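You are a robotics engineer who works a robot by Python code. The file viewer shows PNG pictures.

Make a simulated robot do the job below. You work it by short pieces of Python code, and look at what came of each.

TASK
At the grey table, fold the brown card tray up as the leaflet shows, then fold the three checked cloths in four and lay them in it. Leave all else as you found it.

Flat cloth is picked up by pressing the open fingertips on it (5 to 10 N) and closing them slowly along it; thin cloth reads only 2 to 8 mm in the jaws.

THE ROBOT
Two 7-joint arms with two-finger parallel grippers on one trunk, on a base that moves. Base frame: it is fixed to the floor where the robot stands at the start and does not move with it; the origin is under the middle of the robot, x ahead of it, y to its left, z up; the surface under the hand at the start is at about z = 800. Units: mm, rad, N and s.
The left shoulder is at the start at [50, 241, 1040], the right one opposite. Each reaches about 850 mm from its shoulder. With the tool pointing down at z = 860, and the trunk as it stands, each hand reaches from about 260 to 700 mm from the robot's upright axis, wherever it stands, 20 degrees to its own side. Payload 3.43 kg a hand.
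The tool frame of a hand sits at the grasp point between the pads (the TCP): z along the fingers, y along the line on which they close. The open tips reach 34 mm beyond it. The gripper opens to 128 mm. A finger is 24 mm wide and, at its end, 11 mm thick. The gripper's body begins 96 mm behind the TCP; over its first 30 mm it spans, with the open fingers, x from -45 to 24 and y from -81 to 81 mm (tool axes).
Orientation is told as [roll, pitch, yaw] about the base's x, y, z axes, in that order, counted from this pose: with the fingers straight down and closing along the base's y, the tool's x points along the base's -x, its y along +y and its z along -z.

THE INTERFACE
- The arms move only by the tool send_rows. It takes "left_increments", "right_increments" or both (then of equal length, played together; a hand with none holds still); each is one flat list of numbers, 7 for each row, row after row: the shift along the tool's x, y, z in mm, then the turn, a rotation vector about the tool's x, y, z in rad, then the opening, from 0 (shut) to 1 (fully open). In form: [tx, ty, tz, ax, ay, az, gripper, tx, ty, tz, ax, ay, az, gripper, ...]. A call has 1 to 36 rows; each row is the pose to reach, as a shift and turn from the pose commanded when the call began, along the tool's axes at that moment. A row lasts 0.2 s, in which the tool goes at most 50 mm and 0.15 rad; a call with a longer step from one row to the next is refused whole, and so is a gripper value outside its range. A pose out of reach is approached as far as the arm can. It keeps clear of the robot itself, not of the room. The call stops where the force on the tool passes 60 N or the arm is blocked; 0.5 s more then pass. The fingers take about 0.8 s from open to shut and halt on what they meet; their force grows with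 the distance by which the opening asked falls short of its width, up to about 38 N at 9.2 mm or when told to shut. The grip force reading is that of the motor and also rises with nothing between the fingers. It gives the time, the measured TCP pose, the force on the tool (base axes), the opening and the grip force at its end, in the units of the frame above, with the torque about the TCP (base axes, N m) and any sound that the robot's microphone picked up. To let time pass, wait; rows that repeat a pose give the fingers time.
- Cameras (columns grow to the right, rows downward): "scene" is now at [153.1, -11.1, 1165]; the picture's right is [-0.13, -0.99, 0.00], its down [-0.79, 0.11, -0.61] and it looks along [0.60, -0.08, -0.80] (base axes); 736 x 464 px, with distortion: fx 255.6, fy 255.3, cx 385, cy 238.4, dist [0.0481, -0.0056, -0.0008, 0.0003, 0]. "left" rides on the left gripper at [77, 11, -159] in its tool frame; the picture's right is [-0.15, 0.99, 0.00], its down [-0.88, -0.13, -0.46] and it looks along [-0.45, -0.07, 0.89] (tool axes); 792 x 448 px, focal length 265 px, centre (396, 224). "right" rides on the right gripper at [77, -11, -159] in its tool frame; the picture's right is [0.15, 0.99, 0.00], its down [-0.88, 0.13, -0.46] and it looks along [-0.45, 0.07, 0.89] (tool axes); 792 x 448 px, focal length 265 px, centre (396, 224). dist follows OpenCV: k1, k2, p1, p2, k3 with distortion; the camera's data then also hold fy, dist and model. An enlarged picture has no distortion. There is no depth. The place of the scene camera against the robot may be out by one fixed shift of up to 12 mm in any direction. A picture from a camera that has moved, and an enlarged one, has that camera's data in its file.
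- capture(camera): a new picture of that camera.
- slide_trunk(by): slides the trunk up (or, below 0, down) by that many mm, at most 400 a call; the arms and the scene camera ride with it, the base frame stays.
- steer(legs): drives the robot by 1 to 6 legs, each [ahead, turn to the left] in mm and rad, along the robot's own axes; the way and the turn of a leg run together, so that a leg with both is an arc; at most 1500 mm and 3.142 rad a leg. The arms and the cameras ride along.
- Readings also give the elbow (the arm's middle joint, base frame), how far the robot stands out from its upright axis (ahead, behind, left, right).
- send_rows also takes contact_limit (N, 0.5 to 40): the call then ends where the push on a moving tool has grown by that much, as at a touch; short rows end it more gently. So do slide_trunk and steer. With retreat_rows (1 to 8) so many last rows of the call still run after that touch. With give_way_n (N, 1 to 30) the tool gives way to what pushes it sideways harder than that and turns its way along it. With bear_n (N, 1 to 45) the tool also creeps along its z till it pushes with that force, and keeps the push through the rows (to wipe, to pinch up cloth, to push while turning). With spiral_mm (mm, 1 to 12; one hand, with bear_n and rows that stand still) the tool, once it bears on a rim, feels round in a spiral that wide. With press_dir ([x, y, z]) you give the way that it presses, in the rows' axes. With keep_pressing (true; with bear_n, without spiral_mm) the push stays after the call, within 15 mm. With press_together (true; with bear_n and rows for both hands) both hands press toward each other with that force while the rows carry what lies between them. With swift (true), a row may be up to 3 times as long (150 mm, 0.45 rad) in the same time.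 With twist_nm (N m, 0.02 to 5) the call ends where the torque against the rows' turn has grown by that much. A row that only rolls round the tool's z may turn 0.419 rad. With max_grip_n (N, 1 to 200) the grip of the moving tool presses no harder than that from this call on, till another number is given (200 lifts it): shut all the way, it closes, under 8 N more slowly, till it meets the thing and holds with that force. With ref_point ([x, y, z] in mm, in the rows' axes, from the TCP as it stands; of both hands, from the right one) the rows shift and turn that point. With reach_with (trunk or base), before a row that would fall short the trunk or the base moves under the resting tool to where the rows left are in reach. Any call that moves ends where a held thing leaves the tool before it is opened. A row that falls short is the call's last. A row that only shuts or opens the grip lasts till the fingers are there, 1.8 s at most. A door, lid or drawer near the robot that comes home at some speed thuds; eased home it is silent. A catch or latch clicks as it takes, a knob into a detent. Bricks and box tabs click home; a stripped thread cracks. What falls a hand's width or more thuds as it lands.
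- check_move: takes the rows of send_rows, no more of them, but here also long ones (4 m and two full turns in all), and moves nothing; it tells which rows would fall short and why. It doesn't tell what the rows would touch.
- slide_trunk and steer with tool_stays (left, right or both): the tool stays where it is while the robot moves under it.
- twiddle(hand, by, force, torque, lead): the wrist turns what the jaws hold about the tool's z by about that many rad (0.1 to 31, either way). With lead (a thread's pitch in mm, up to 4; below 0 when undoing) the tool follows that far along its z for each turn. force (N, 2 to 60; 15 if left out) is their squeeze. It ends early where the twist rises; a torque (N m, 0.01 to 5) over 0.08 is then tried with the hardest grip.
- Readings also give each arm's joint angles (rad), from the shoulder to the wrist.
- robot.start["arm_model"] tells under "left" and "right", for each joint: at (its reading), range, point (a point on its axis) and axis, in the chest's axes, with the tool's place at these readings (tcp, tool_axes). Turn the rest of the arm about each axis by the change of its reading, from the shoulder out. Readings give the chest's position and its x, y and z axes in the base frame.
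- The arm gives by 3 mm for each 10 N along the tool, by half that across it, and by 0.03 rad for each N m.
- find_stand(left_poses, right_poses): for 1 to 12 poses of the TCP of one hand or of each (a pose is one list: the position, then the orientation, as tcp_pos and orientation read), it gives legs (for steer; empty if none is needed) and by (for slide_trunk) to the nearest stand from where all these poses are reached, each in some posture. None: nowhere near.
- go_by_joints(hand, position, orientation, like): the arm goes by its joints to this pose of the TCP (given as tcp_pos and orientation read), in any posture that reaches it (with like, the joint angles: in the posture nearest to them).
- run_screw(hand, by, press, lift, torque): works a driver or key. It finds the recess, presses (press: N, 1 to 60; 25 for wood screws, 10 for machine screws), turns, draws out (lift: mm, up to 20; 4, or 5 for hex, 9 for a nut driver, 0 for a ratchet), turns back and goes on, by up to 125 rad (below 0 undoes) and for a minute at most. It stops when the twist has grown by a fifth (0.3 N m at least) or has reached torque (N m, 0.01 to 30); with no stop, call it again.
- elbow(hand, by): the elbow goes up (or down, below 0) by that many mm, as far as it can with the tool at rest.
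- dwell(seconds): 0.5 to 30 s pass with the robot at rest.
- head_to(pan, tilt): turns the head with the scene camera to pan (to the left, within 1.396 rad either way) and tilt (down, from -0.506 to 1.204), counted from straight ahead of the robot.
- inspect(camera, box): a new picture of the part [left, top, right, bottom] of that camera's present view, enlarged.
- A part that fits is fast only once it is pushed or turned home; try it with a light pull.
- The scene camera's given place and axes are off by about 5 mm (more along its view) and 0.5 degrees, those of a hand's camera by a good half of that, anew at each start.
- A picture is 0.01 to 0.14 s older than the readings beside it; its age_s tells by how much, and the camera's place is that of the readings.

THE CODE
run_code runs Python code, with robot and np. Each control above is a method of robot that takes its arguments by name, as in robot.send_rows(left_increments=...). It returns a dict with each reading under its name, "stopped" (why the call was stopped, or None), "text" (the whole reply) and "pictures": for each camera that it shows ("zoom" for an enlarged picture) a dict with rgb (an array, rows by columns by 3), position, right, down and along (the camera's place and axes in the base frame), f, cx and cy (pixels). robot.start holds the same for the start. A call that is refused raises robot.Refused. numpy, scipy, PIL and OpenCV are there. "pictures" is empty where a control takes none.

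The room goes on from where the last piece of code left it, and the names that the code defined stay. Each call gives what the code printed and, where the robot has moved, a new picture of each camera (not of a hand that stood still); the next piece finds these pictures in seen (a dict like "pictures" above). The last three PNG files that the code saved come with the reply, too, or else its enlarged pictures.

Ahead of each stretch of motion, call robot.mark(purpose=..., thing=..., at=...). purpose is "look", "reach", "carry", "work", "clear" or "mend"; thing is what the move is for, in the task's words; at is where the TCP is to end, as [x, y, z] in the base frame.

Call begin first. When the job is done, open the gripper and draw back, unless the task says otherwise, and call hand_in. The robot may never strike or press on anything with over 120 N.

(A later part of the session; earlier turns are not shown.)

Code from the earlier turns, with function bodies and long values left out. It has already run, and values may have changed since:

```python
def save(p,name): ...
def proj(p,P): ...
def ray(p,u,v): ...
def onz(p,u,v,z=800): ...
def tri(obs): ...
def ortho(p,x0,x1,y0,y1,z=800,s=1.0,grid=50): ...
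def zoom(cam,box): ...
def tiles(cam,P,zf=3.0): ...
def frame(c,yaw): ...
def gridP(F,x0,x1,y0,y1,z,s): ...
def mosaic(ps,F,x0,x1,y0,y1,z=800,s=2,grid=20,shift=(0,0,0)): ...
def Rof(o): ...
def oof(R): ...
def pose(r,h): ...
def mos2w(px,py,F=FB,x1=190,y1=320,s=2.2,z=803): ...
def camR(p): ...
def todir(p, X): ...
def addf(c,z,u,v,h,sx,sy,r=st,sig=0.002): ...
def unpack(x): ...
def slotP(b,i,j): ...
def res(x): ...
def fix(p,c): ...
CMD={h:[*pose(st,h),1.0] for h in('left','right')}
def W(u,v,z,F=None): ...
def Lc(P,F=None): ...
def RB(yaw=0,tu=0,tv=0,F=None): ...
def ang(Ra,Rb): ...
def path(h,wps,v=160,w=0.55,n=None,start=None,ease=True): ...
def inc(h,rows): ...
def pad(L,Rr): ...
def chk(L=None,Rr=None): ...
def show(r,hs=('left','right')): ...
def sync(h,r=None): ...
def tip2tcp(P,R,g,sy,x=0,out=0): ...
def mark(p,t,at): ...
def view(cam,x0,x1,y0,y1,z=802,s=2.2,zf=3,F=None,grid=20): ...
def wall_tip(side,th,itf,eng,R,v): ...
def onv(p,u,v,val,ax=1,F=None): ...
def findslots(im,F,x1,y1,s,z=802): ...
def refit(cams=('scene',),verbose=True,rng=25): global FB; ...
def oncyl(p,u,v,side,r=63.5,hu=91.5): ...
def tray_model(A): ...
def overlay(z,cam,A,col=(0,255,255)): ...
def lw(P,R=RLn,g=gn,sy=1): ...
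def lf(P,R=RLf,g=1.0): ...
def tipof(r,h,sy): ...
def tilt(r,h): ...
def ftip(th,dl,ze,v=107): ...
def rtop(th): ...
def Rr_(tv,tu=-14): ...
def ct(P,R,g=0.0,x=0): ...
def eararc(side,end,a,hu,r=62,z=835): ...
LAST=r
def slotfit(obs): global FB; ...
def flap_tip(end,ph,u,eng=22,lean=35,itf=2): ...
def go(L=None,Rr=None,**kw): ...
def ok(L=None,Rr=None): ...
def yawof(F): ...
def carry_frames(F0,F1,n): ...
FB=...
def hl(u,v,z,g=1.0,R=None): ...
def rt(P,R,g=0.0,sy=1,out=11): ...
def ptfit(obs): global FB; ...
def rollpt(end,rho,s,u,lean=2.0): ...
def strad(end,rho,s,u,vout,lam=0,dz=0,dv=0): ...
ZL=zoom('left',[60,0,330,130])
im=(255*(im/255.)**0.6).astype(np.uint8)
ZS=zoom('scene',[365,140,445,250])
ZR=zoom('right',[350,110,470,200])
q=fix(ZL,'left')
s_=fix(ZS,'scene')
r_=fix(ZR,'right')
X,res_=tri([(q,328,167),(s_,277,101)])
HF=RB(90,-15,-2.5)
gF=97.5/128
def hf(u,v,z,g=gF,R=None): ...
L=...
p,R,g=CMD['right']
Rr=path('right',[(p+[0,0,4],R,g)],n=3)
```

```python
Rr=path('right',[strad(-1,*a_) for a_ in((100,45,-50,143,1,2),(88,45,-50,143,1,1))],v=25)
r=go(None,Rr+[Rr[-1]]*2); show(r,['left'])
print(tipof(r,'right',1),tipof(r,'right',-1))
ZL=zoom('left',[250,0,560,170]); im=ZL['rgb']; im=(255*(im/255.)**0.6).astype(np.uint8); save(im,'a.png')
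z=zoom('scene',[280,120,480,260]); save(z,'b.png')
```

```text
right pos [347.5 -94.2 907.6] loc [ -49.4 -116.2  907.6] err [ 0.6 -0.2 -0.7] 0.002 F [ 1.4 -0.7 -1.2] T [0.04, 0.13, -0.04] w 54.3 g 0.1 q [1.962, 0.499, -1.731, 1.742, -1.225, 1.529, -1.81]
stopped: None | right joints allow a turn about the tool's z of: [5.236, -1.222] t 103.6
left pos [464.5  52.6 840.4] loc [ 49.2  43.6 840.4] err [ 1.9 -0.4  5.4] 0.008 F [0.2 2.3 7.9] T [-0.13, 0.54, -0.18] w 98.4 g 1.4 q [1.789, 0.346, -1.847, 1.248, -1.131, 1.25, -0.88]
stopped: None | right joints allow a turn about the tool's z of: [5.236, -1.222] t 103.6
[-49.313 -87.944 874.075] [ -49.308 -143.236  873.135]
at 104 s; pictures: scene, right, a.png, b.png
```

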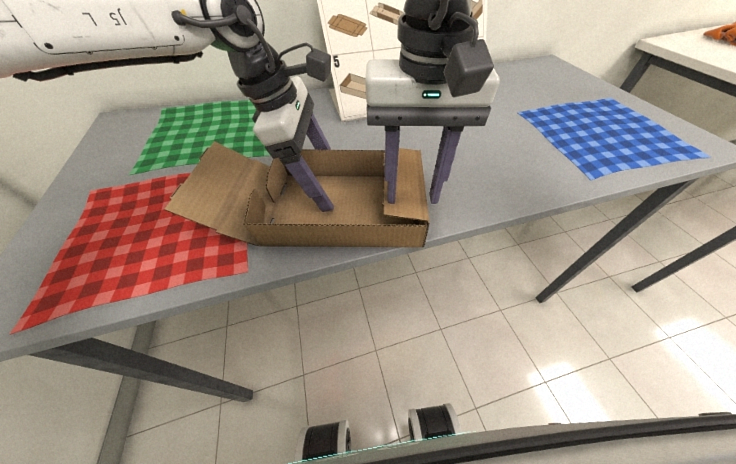

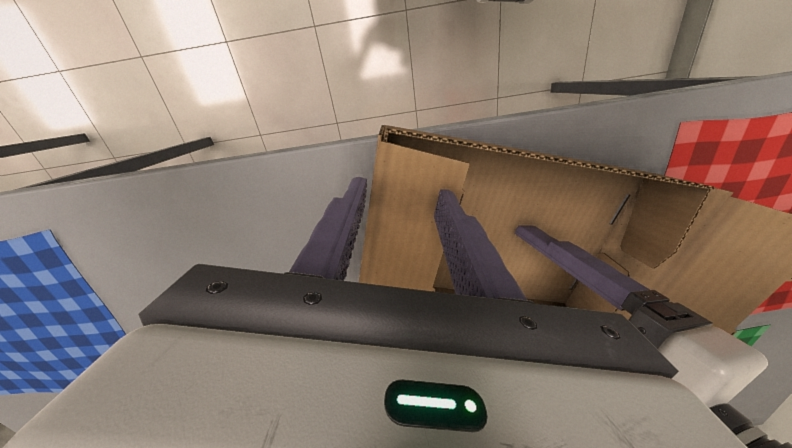

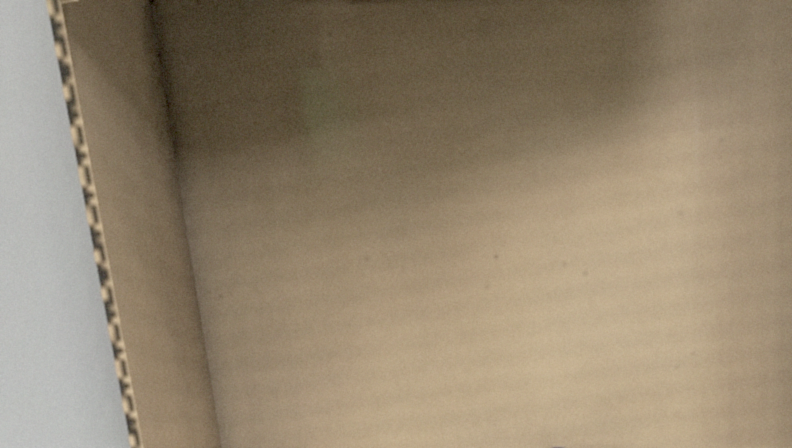

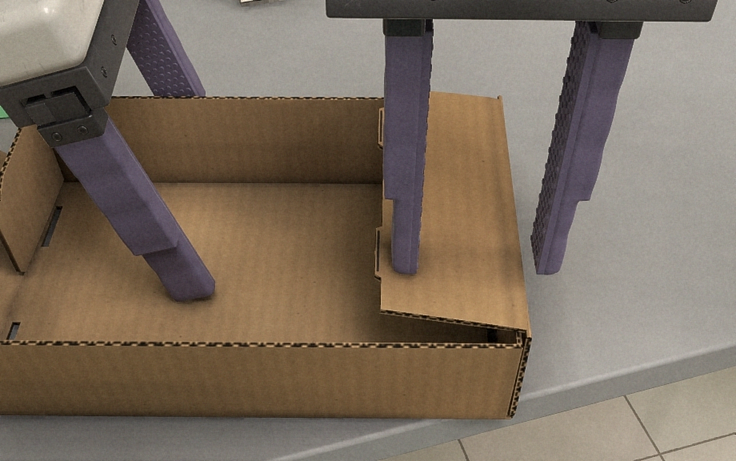

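```python
mark('work','brown card tray: roll the right inner wall down over the ears',W(-50,-135,855))
Rr=path('right',[strad(-1,*a_) for a_ in((105,44,-50,142.5,1,2),(120,44,-50,142,0,2),(135,44,-50,141.5,0,2))],v=22)
r=go(None,Rr+[Rr[-1]],contact_limit=22); show(r,['left'])
print(tipof(r,'right',1),tipof(r,'right',-1))
ZL=zoom('left',[250,0,620,200]); im=ZL['rgb']; im=(255*(im/255.)**0.6).astype(np.uint8); save(im,'a.png')
z=zoom('scene',[370,130,480,260]); save(overlay(z,'scene',dict(n=88,f=89,fR=90,nR=90,R=(90,80,52))),'b.png')
```

```text
right pos [346.8 -97.4 872.5] loc [ -49.7 -119.4  872.5] err [0.4 0.4 0.7] 0.005 F [-1.7  0.2  5.2] T [0.18, -0.02, 0.11] w 43.5 g 0.9 q [1.92, 0.501, -1.785, 1.773, -1.276, 1.47, -1.799]
stopped: None | right joints allow a turn about the tool's z of: [5.236, -1.222] t 106.2
left pos [464.4  52.5 840.5] loc [ 49.1  43.5 840.5] err [ 1.8 -0.5  5.5] 0.009 F [0.9 2.4 7.8] T [-0.22, 0.59, -0.2] w 98.4 g 0.3 q [1.787, 0.346, -1.845, 1.248, -1.131, 1.25, -0.881]
stopped: None | right joints allow a turn about the tool's z of: [5.236, -1.222] t 106.2
[-49.737 -97.043 838.589] [ -49.779 -141.543  838.411]
at 106 s; pictures: scene, right, a.png, b.png
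```

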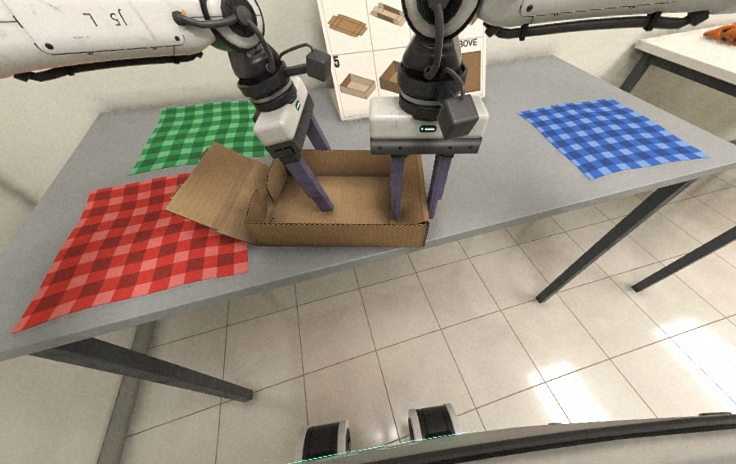

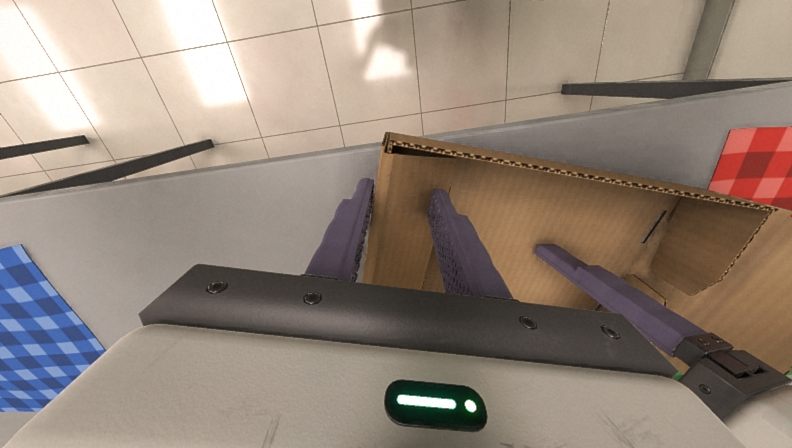

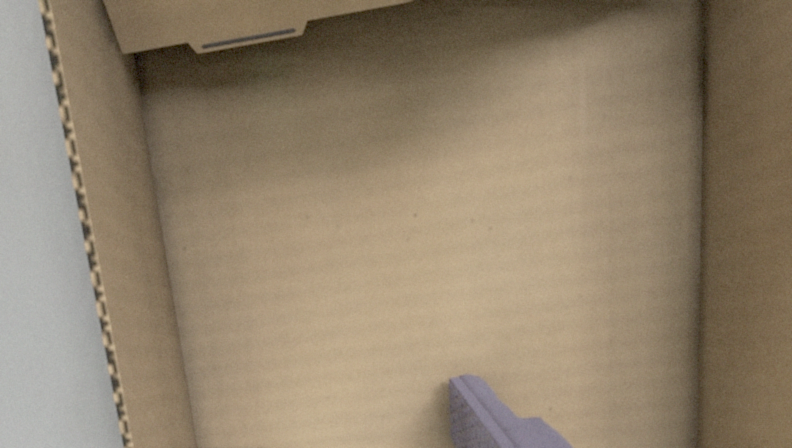

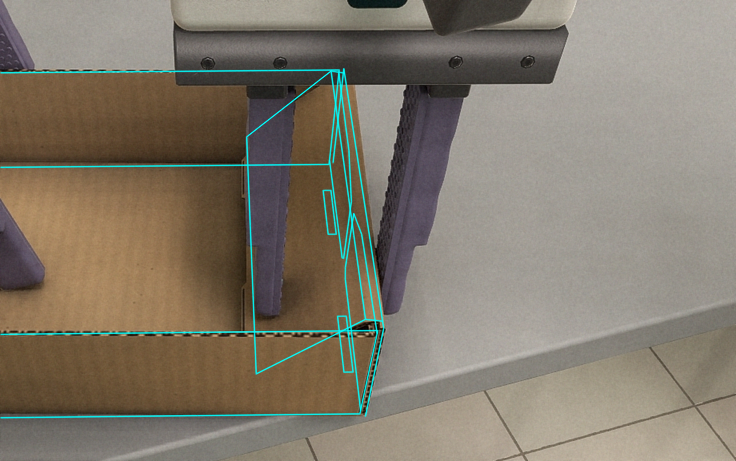

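```python
wp=[strad(-1,*a_) for a_ in((150,45,-50,141,0,1),(165,46,-50,140.5,0,1),(176,47,-50,140,0,1))]
wp+=[(W(-50,-134,852),RB(0),0.0)]
Rr=path('right',wp,v=16)
r=go(None,Rr+[Rr[-1]]*4,max_grip_n=20); show(r,['left']); print(r['text'][-400:])
print(tipof(r,'right',1),tipof(r,'right',-1))
ZL=zoom('left',[250,0,620,200]); im=ZL['rgb']; im=(255*(im/255.)**0.6).astype(np.uint8); save(im,'a.png')
z=zoom('scene',[370,130,480,260]); save(z,'b.png')
```

```text
right pos [ 345.6 -107.3  858.3] loc [ -49.7 -129.4  858.3] err [0.9 4.5 6.3] 0.021 F [-1.5  7.7 16.8] T [-0.02, 0.21, -0.16] w 21.9 g 18.1 q [1.894, 0.548, -1.798, 1.81, -1.309, 1.435, -1.803]
stopped: None | right joints allow a turn about the tool's z of: [5.061, -1.222] t 109.0
left pos [464.1  52.8 840.5] loc [ 48.8  43.7 840.5] err [ 1.5 -0.2  5.5] 0.007 F [2.6 1.8 7.9] T [-0.11, 0.77, -0.23] w 98.4 g 0.1 q [1.787, 0.346, -1.845, 1.248, -1.131, 1.248, -0.88]
stopped: None | right joints allow a turn about the tool's z of: [5.061, -1.222] t 109.0
 1.435, -1.803]
right_elbow: [224.0, -386.0, 1123.0]
right joints allow a turn about the tool's z of: [5.061, -1.222]
trunk travel left (down, up): [-211.0, 190.0]
robot x, y, heading: [-89.1, -0.5, -0.001]
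stands out: [620.0, 280.0, 400.0, 450.0]
chest position: [-89.0, 0.6, 1039.8]
chest axes: [[1.0, 0.0001, 0.0017], [-0.0001, 1.0, -0.0008], [-0.0017, 0.0008, 1.0]]
head pan, tilt: [-0.133, 0.92]
[ -49.58  -117.24   824.548] [ -49.67  -140.135  824.067]
at 109 s; pictures: scene, right, a.png, b.png
```

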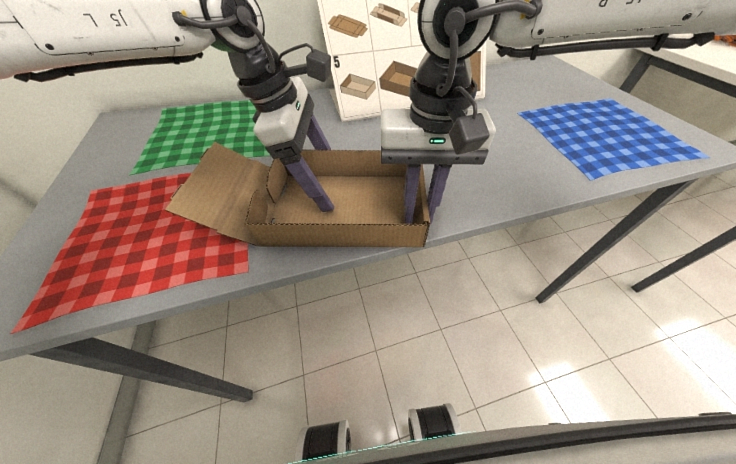

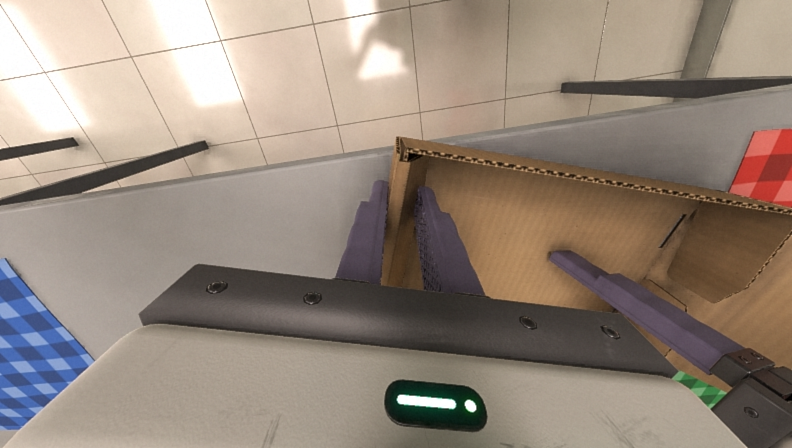

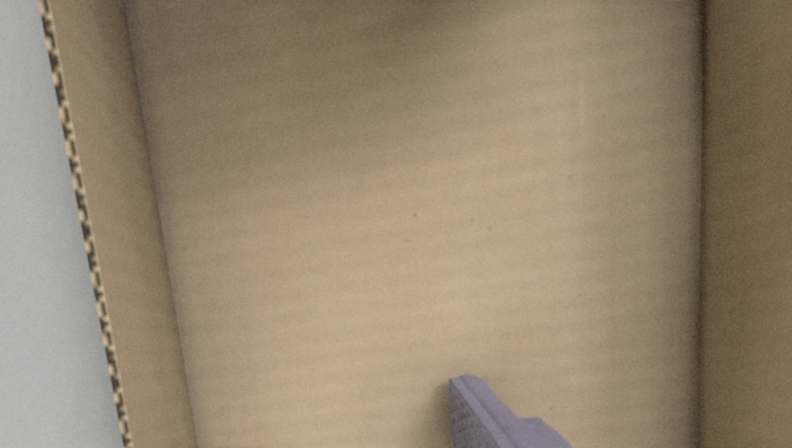

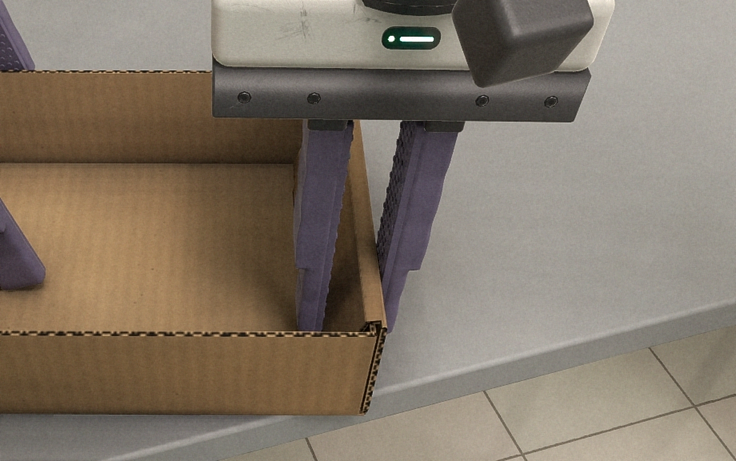

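```python
Rr=path('right',[(W(-50,-134,859.5),RB(0,2,0),0.0)],n=4)
r=go(None,Rr+[Rr[-1]]*3,max_grip_n=24); show(r,['left'])
print(tipof(r,'right',1),tipof(r,'right',-1))
z=zoom('right',[340,110,480,230]); save(z,'a.png')
z=zoom('scene',[370,130,480,260]); save(z,'b.png')
```

```text
right pos [ 345.7 -111.2  858.3] loc [ -49.1 -133.3  858.3] err [ 1.   0.6 -1.2] 0.008 F [1.5 4.2 0.7] T [-0.26, 0.16, 0.06] w 20.4 g 20.6 q [1.89, 0.576, -1.791, 1.826, -1.312, 1.424, -1.812]
stopped: None | right joints allow a turn about the tool's z of: [5.236, -1.222] t 110.7
left pos [463.6  51.4 840.3] loc [ 48.4  42.3 840.3] err [ 1.  -1.6  5.3] 0.011 F [ 0.1 -0.9  6.7] T [-0.05, 0.73, -0.05] w 98.4 g 0.0 q [1.787, 0.346, -1.845, 1.251, -1.129, 1.248, -0.876]
stopped: None | right joints allow a turn about the tool's z of: [5.236, -1.222] t 110.7
[ -49.082 -121.143  824.779] [ -49.166 -142.524  823.881]
at 111 s; pictures: scene, right, a.png, b.png
```

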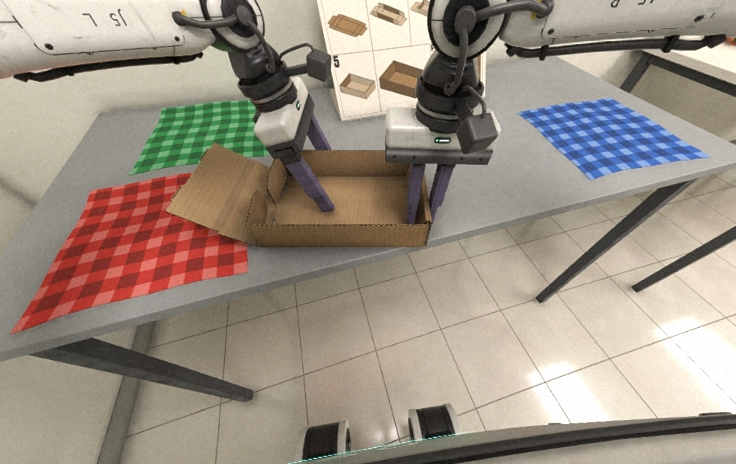

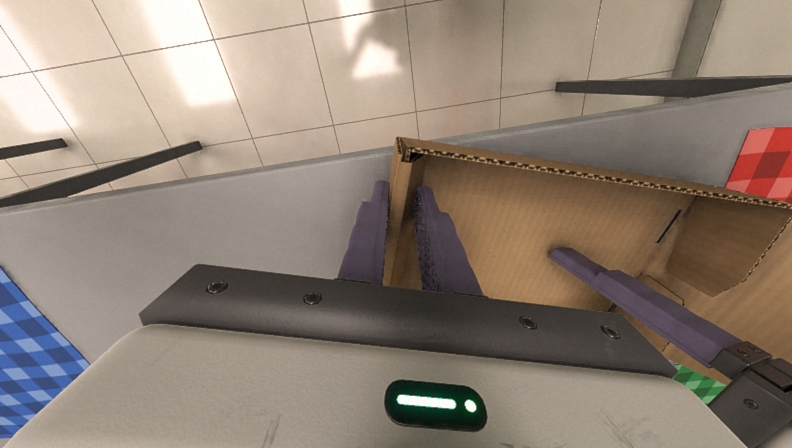

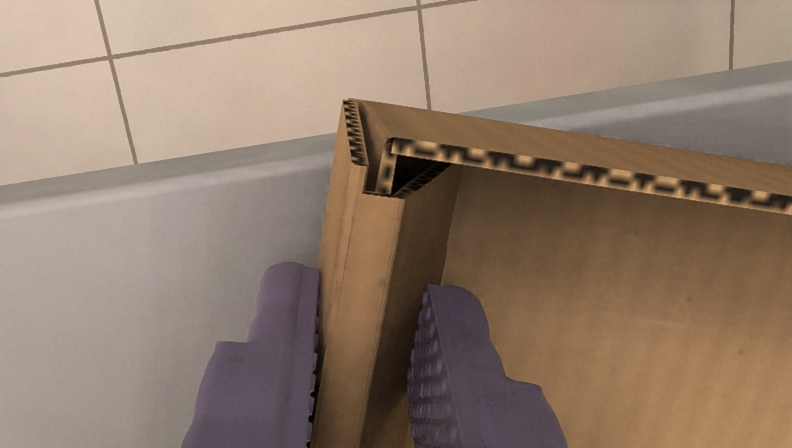

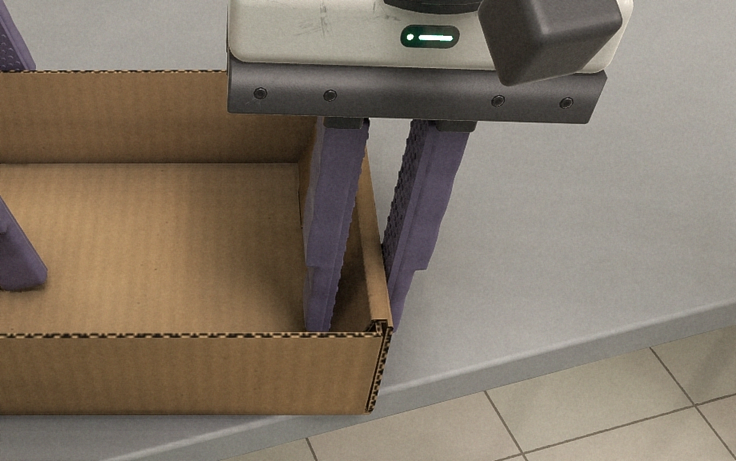

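```python
def br(z,g=0.6): return (255*(z['rgb']/255.)**g).astype(np.uint8)
ZS=zoom('scene',[385,160,445,230]); save(br(ZS),'a.png')
ZR=zoom('right',[370,130,460,290]); save(br(ZR),'b.png')
ZL=zoom('left',[290,0,600,60]); save(br(ZL),'c.png')
```

```text
at 111 s; pictures: a.png, b.png, c.png
```

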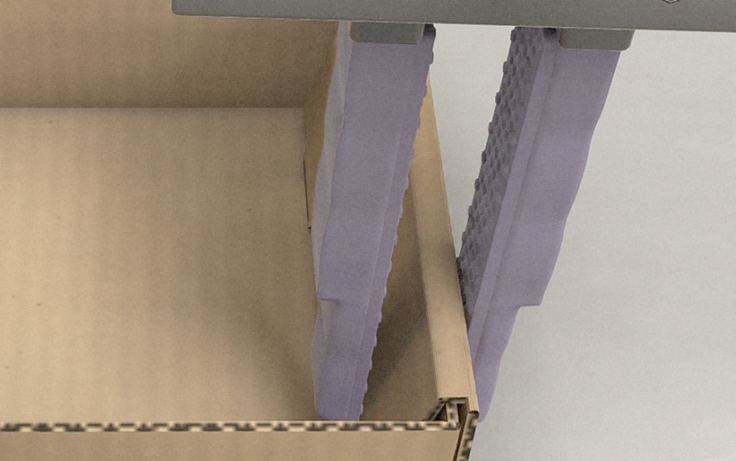

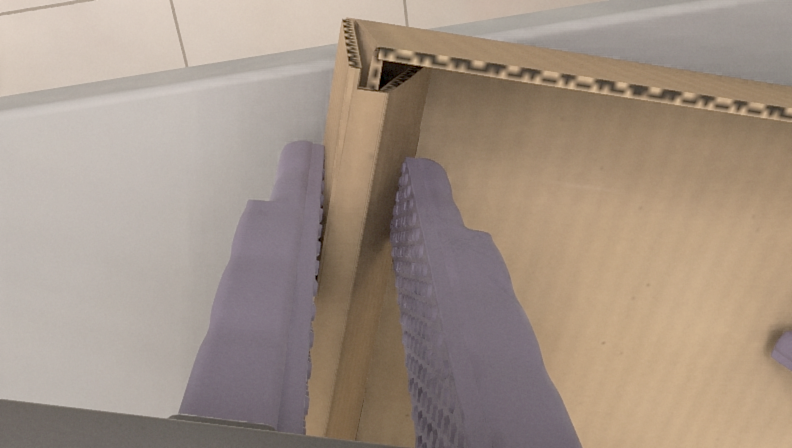

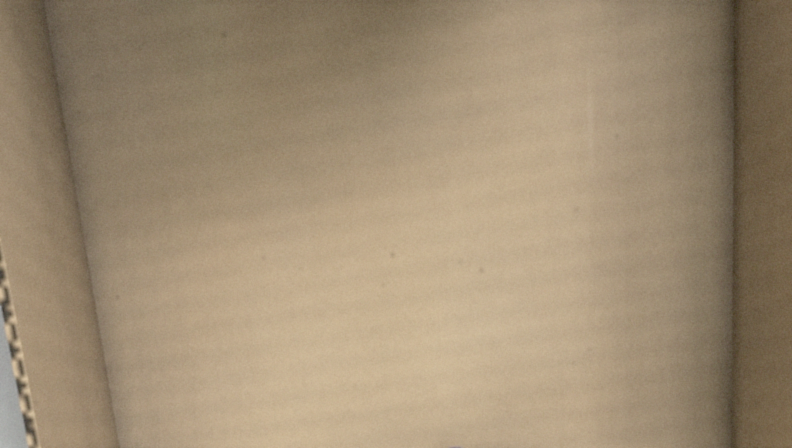

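```python
def sq(end,u,vout,z,w_,lam):
    R=RB(0,-end*lam,0); return (tip2tcp(W(u,end*vout,z),R,w_/128,end),R,0.0)
Rr=path('right',[sq(-1,-50,143,825.5,18,4.5),sq(-1,-50,143,825.5,15,6.5)],n=5)
p,R,g=CMD['left']; L=path('left',[(p-[0,0,3],R,g)],n=2)
r=go(L,Rr+[Rr[-1]]*3); 
print(tipof(r,'right',1),tipof(r,'right',-1))
ZS=zoom('scene',[385,160,445,230]); save(br(ZS),'a.png')
ZR=zoom('right',[370,130,460,290]); save(br(ZR),'b.png')
```

```text
left pos [463.9  51.4 839.9] loc [ 48.7  42.3 839.9] err [ 1.3 -1.6  7.9] 0.016 F [-0.   0.4 12. ] T [0.04, 1.01, -0.09] w 98.4 g 0.2 q [1.784, 0.34, -1.843, 1.239, -1.124, 1.255, -0.881]
right pos [ 344.9 -116.3  858.6] loc [ -49.3 -138.4  858.6] err [ 0.7  0.4 -1.6] 0.009 F [ 2.2  2.8 -1.1] T [0.02, 0.22, -0.33] w 15.6 g 20.4 q [1.871, 0.654, -1.77, 1.868, -1.314, 1.372, -1.841]
stopped: None | left joints allow a turn about the tool's z of: [2.094, -4.189] / right joints allow a turn about the tool's z of: [5.236, -1.047] t 112.4
[ -49.264 -126.044  825.863] [ -49.329 -142.521  823.843]
at 112 s; pictures: scene, right, a.png, b.png
```

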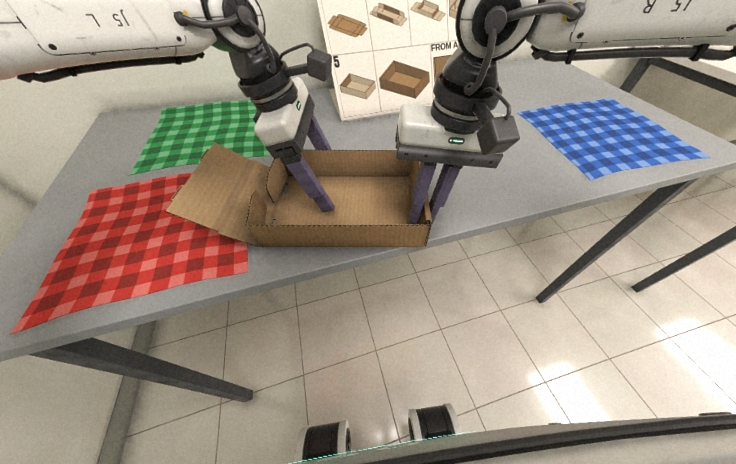

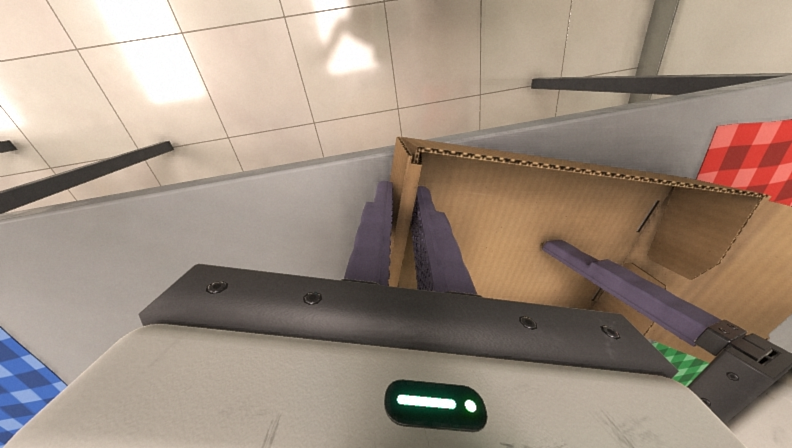

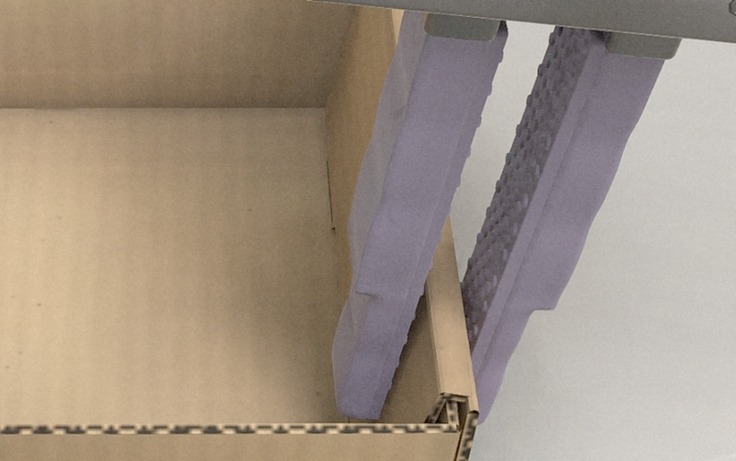

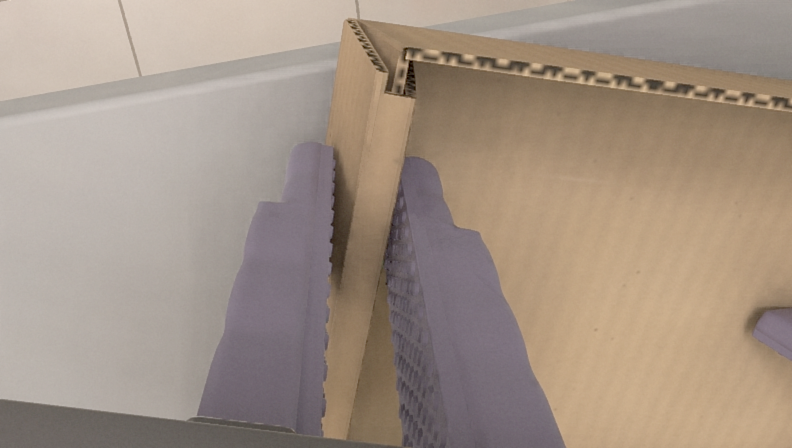

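```python
Rr=path('right',[sq(-1,-50,147,826,14,5),sq(-1,-50,149,826.5,12.5,1.5)],n=6)
p,R,g=CMD['left']; L=path('left',[(p-[0,0,4],R,g)],n=2)
r=go(L,Rr+[Rr[-1]]*2); 
print(tipof(r,'right',1),tipof(r,'right',-1))
ZS=zoom('scene',[385,160,445,230]); save(br(ZS),'a.png')
ZR=zoom('right',[370,130,460,290]); save(br(ZR),'b.png')
```

```text
left pos [463.2  49.4 839.5] loc [ 48.3  40.3 839.5] err [ 0.6 -3.6 11.5] 0.026 F [-0.2 -2.4 17.5] T [0.16, 1.17, -0.01] w 98.1 g 0.0 q [1.778, 0.337, -1.84, 1.23, -1.117, 1.257, -0.883]
right pos [ 344.3 -118.1  859.7] loc [ -49.7 -140.3  859.7] err [ 0.6  2.8 -1. ] 0.016 F [ 1.4  7.9 -1.6] T [0.09, 0.11, -0.37] w 13.2 g 21.8 q [1.888, 0.599, -1.785, 1.838, -1.316, 1.433, -1.82]
stopped: None | left joints allow a turn about the tool's z of: [2.094, -4.189] / right joints allow a turn about the tool's z of: [5.236, -1.222] t 114.3
[ -49.609 -131.758  826.028] [ -49.636 -145.945  825.432]
at 114 s; pictures: scene, right, a.png, b.png
```

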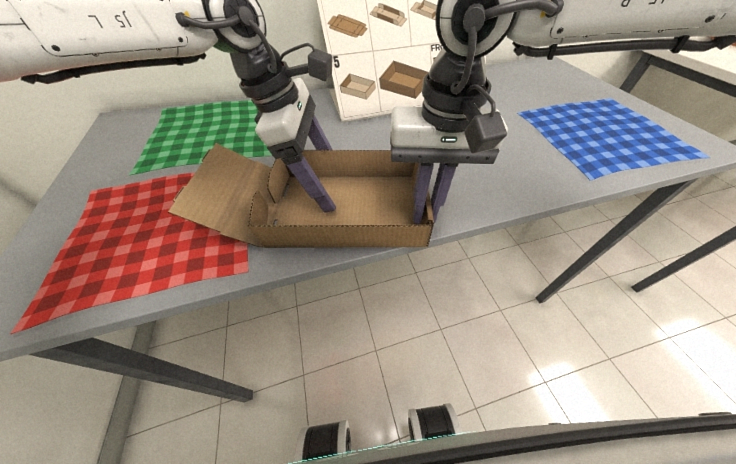

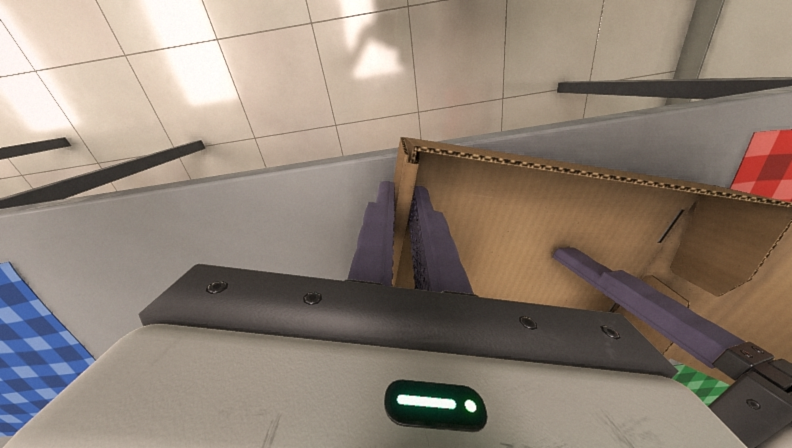

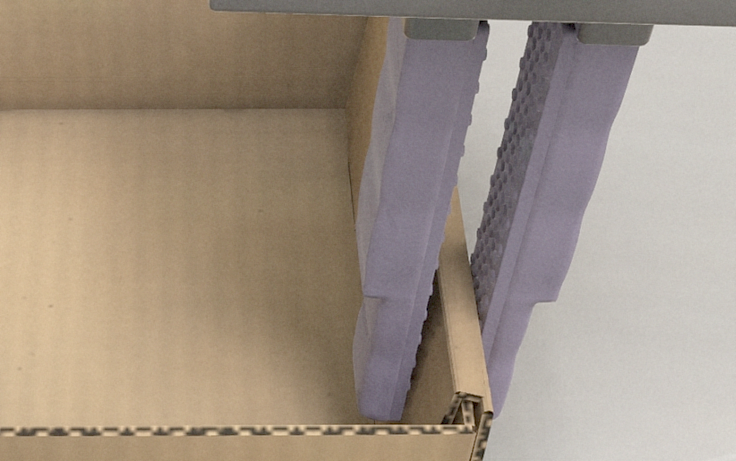

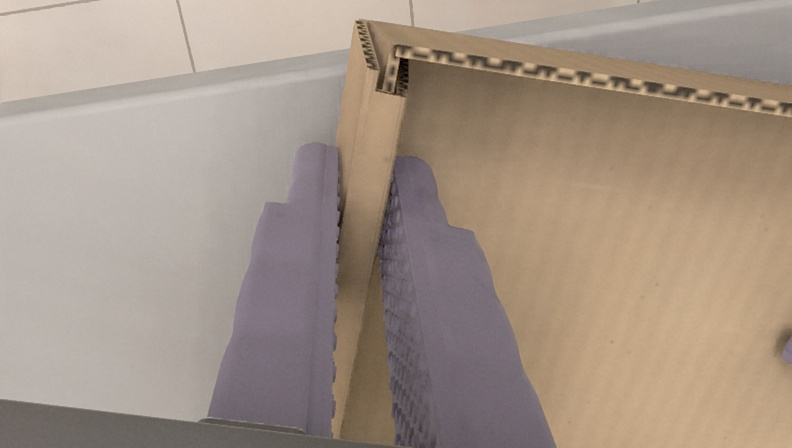

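```python
Rr=path('right',[sq(-1,-50,151,827,11,3),sq(-1,-50,152,827,9.5,1)],n=6)
r=go(None,Rr+[Rr[-1]]*2,max_grip_n=34); show(r,['left'])
print(tipof(r,'right',1),tipof(r,'right',-1))
ZS=zoom('scene',[385,160,445,230]); save(br(ZS),'a.png')
ZR=zoom('right',[370,130,460,290]); save(br(ZR),'b.png')
```

```text
right pos [ 343.9 -121.6  860.1] loc [ -49.7 -143.8  860.1] err [ 0.8  3.5 -1. ] 0.003 F [ 0.3 12.9 -1.7] T [-0.51, -0.09, -0.06] w 8.7 g 33.6 q [1.894, 0.592, -1.789, 1.834, -1.318, 1.452, -1.819]
stopped: None | right joints allow a turn about the tool's z of: [5.236, -1.222] t 116.1
left pos [462.5  48.  839.4] loc [ 47.8  38.8 839.4] err [-0.1 -5.  11.4] 0.032 F [-1.  -4.4 18.9] T [-0.17, 1.21, 0.08] w 98.4 g 0.6 q [1.777, 0.339, -1.838, 1.234, -1.115, 1.251, -0.878]
stopped: None | right joints allow a turn about the tool's z of: [5.236, -1.222] t 116.1
[ -49.593 -138.375  826.187] [ -49.611 -148.073  826.023]
at 116 s; pictures: scene, right, a.png, b.png
```

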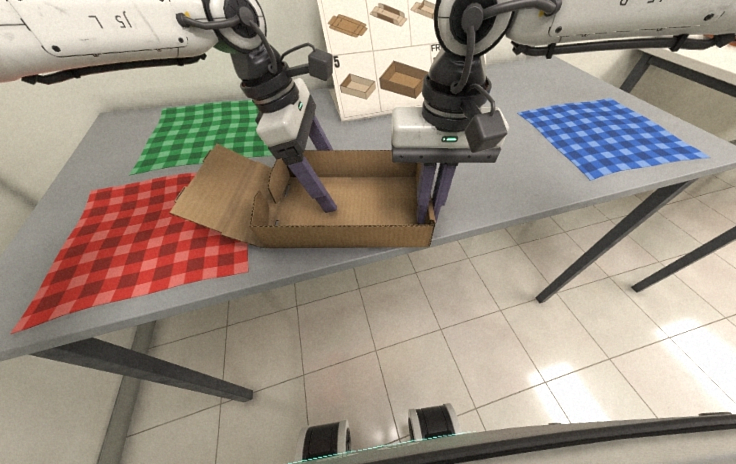

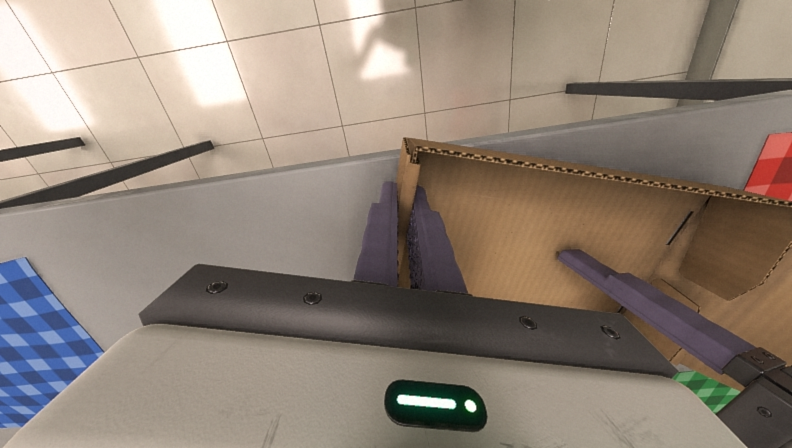

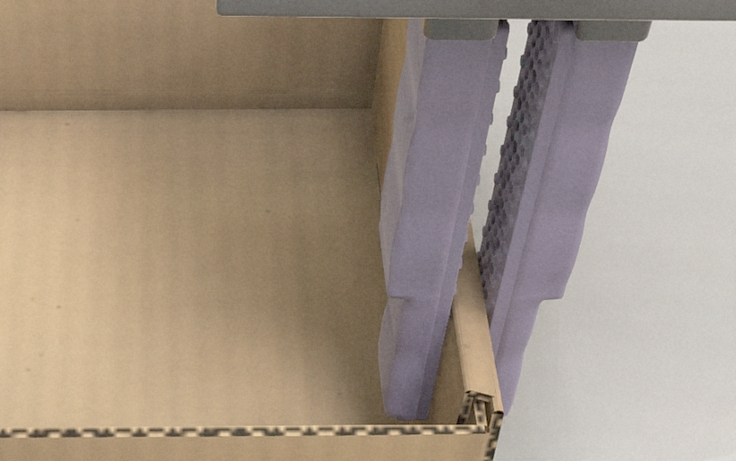

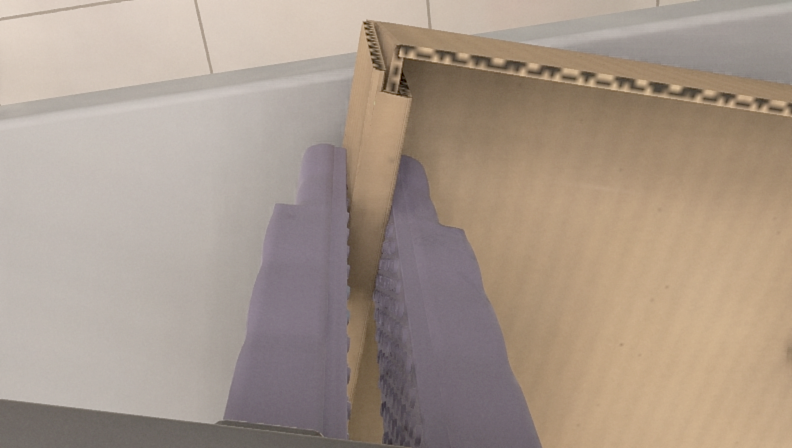

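```python
print([l for l in LAST['text'].split('\n') if 'sound' in l or 'click' in l], list(LAST.keys()))
Rr=path('right',[sq(-1,-50,152,822,9.5,0.5),sq(-1,-50,152,812,9.5,0)],n=6)
r=go(None,[tuple(CMD['right'])]+Rr+[Rr[-1]]*2,max_grip_n=12); show(r,['left'])
print(tipof(r,'right',1),tipof(r,'right',-1))
ZS=zoom('scene',[385,160,445,230]); save(br(ZS),'a.png')
ZR=zoom('right',[370,130,460,290]); save(br(ZR),'b.png')
```

```text
[] ['stopped', 'text', 'clock', 'left_tcp_pos', 'left_orientation', 'left_ft_force', 'left_mean force', 'left_wrist_torque', 'left_width', 'left_gripper_force', 'left_joint angles', 'left_elbow', 'right_tcp_pos', 'right_orientation', 'right_ft_force', 'right_mean force', 'right_wrist_torque', 'right_width', 'right_gripper_force', 'right_joint angles', 'right_elbow', "right joints allow a turn about the tool's z of", 'trunk travel left (down, up)', 'robot x, y, heading', 'stands out', 'chest position', 'chest axes', 'head pan, tilt', 'pictures']
right pos [ 343.8 -121.7  853.8] loc [ -49.8 -143.9  853.8] err [0.6 2.8 7.8] 0.005 F [-0.4  4.9 18.4] T [-0.27, -0.04, 0.03] w 9.3 g 13.7 q [1.895, 0.578, -1.817, 1.831, -1.325, 1.438, -1.813]
stopped: None | right joints allow a turn about the tool's z of: [5.061, -1.222] / heard: click, click t 118.0
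left pos [462.4  47.9 839.6] loc [ 47.7  38.7 839.6] err [-0.2 -5.1 11.6] 0.029 F [ 0.6 -4.6 18.3] T [-0.19, 1.16, 0.09] w 98.4 g 0.4 q [1.775, 0.339, -1.84, 1.234, -1.117, 1.248, -0.878]
stopped: None | right joints allow a turn about the tool's z of: [5.061, -1.222] / heard: click, click t 118.0
[ -49.646 -138.661  819.816] [ -49.666 -148.961  819.785]
at 118 s; pictures: scene, right, a.png, b.png
```

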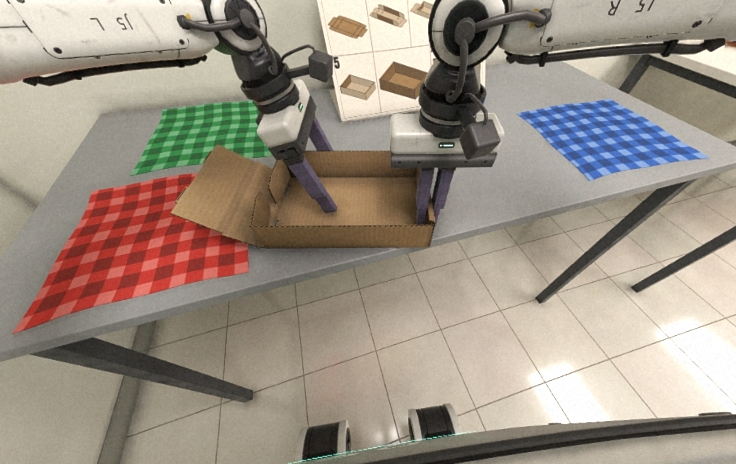

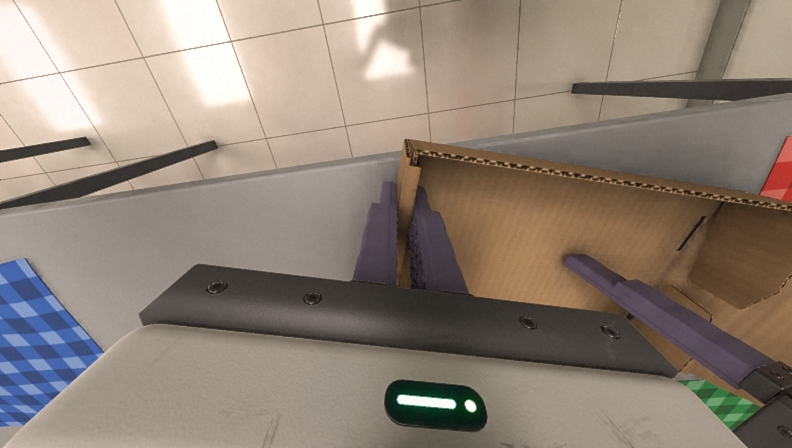

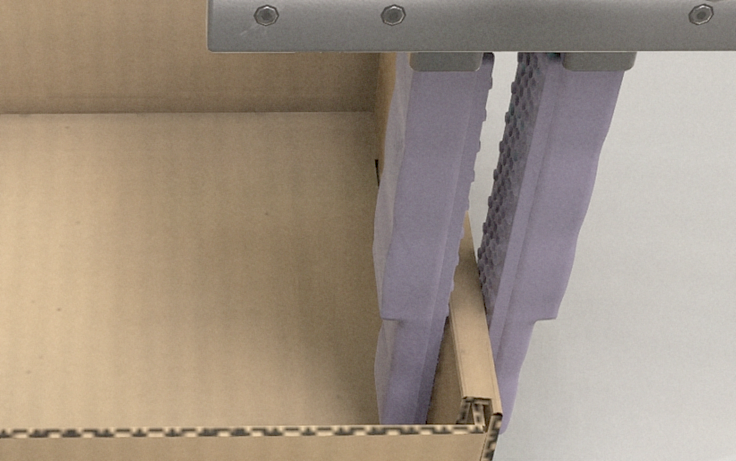

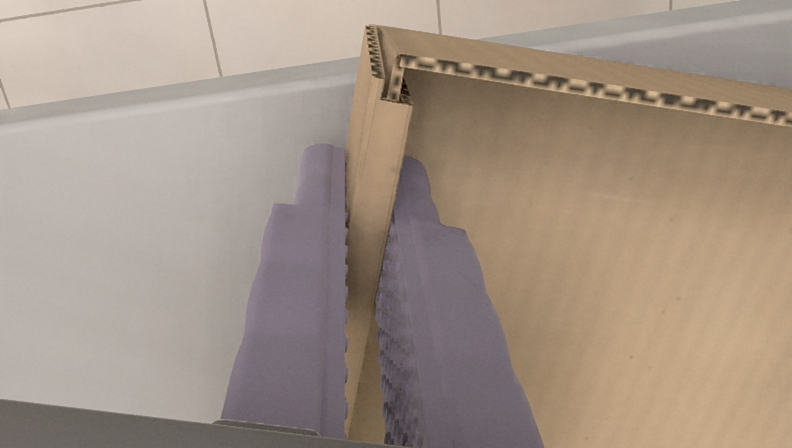

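```python
FB=frame(W(0.5,-6.5,0)[:2],yawof(FB)-np.radians(0.0))
HR=RB(0,-2.5,0)
def hr(u,v,z,g=1.0): return (tip2tcp(W(u,v,z),HR,g,+1),HR,g)
Rr=path('right',[(W(-50,-137,853),RB(0),12/128),hr(-45,-100,822,45/128),hr(-35,-22,812),hr(-35,-20,795)],v=70)
K3=RB(0,-35,0)
def lt(P,R,g=0.0): return rt(P,R,g,-1)
wp=[hf(1,42,815,102/128),hf(1,52,885,102/128),ct(W(25,150,935),RB(55,-22,0),.3),lt(W(-5,245,922),RB(12,-32,0)),lt(W(-10,252,880),K3),lt(flap_tip(1,38,-10),K3)]
L=path('left',wp,v=130,w=.62)
mark('reach','brown card tray: floor (right hand) and left end wall (left hand)',wp[-1][0])
if ok(L,Rr):
    r=go(L,Rr,max_grip_n=24)
    ZA=zoom('scene',[380,135,470,255]); save(overlay(ZA,'scene',dict(n=88,f=88,fR=90,nR=90,R=(90,90,90))),'a.png')
    ZB=zoom('scene',[160,125,340,260]); save(overlay(ZB,'scene',dict(n=88,f=88,fL=88,nL=88,L=(45,0,0))),'b.png')
```

```text
left pos [432.8 267.5 885.1] loc [ -8.5 259.6 885.1] err [1.7 2.  1.9] 0.006 F [ 2.2  6.4 -0.3] T [-0.53, 0.53, -0.32] w 0.0 g 11.2 q [1.606, 0.942, -1.501, 1.272, -0.983, 1.529, -2.916]
right pos [366.7 -70.1 837.5] loc [-33.7 -83.4 837.5] err [ 1.2 -0.6  5.7] 0.021 F [-2.1 -7.5 15.9] T [0.82, -0.12, 0.09] w 126.9 g 0.0 q [1.836, 0.377, -1.806, 1.644, -1.333, 1.443, -1.799]
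stopped: None | left joints allow a turn about the tool's z of: [0.0, -6.283] / right joints allow a turn about the tool's z of: [5.061, -1.222] t 122.6
at 123 s; pictures: scene, right, left, a.png, b.png
```

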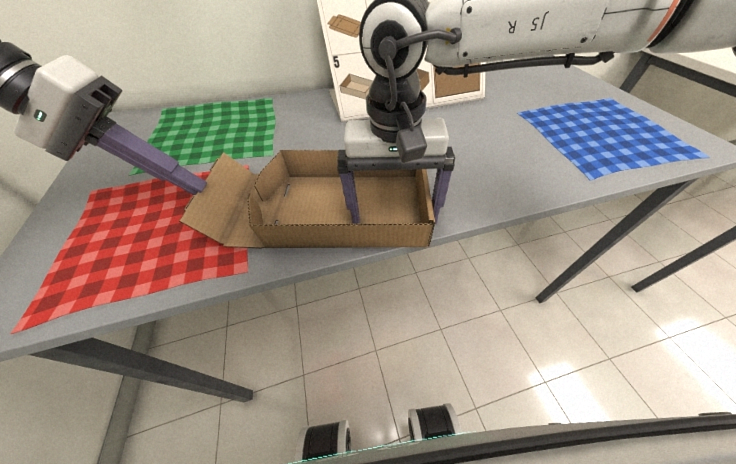

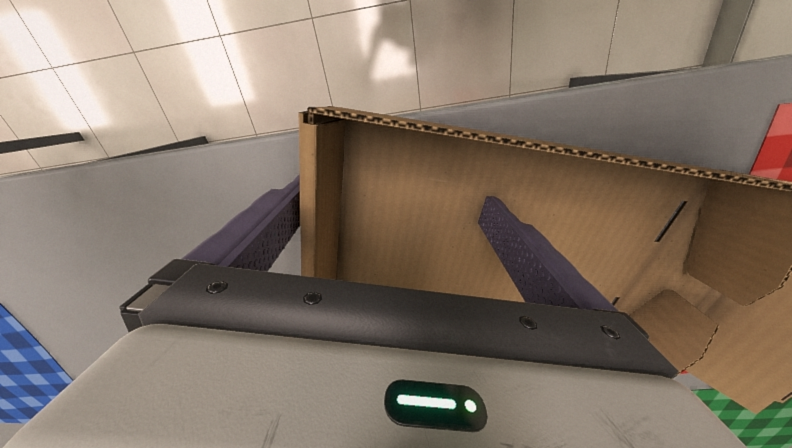

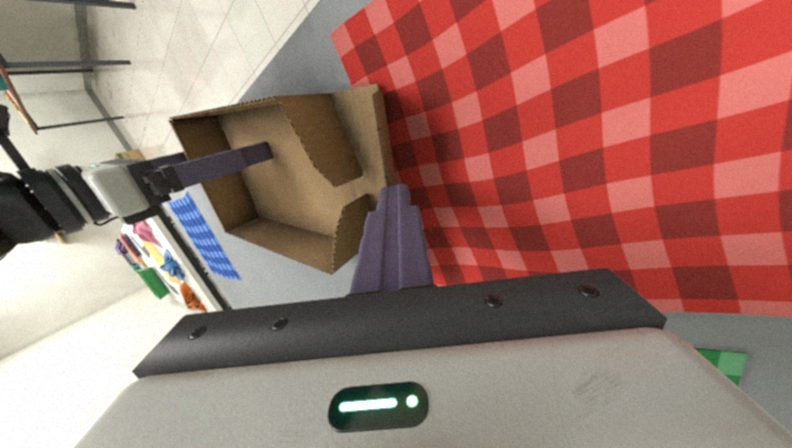

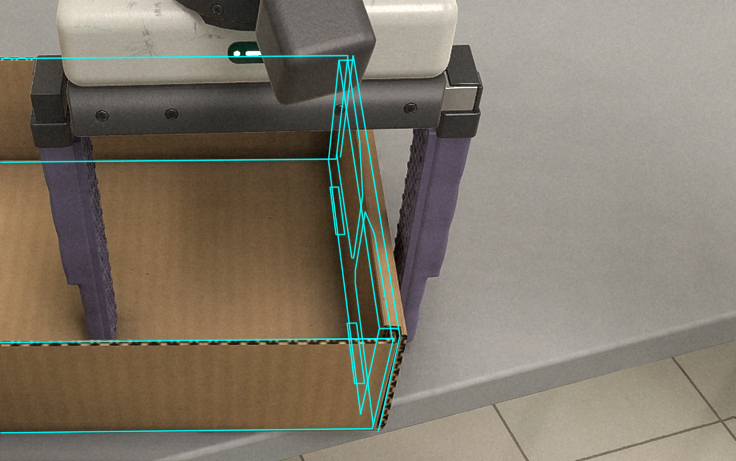

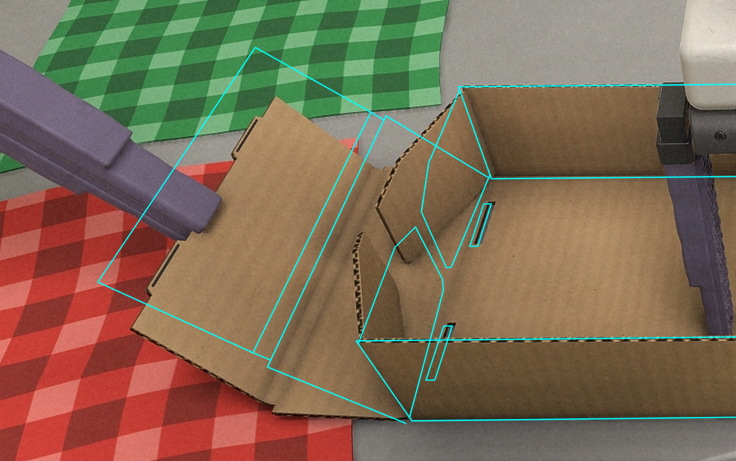

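```python
K2=RB(4,-24,0)
wp=[lt(W(-10,252,888),RB(2,-34,0)),lt(W(-5,246,920),RB(4,-30,0)),lt(W(0,205,922),K2)]
L=path('left',wp,v=80)
mark('mend','brown card tray: left ears, which swung out',wp[-1][0])
if ok(L):
    r=go(L); show(r,['right'])
    ZB=zoom('scene',[160,125,340,260]); save(overlay(ZB,'scene',dict(n=88,f=88,fL=72,nL=72,L=(15,0,0))),'b.png')
    ZL=zoom('left',[230,60,480,260]); save(overlay(ZL,'left',dict(n=88,f=88,fL=72,nL=72,L=(15,0,0))),'a.png')
```

```text
left pos [438.  236.  949.1] loc [  0.4 229.  949.1] err [ 1.2 -0.   0.5] 0.008 F [-0.1  0.9 -1.8] T [-0.28, 0.12, -0.08] w 0.0 g 11.8 q [1.801, 0.813, -1.543, 1.293, -1.079, 1.632, -2.648]
stopped: None | left joints allow a turn about the tool's z of: [0.349, -5.934] t 124.8
right pos [366.6 -68.4 836.8] loc [-34.  -81.8 836.8] err [1.1 1.1 5. ] 0.032 F [ 1.   0.1 13.4] T [0.44, 0.36, -0.06] w 127.5 g 0.0 q [1.834, 0.382, -1.805, 1.653, -1.339, 1.433, -1.796]
stopped: None | left joints allow a turn about the tool's z of: [0.349, -5.934] t 124.8
at 125 s; pictures: scene, left, b.png, a.png
```

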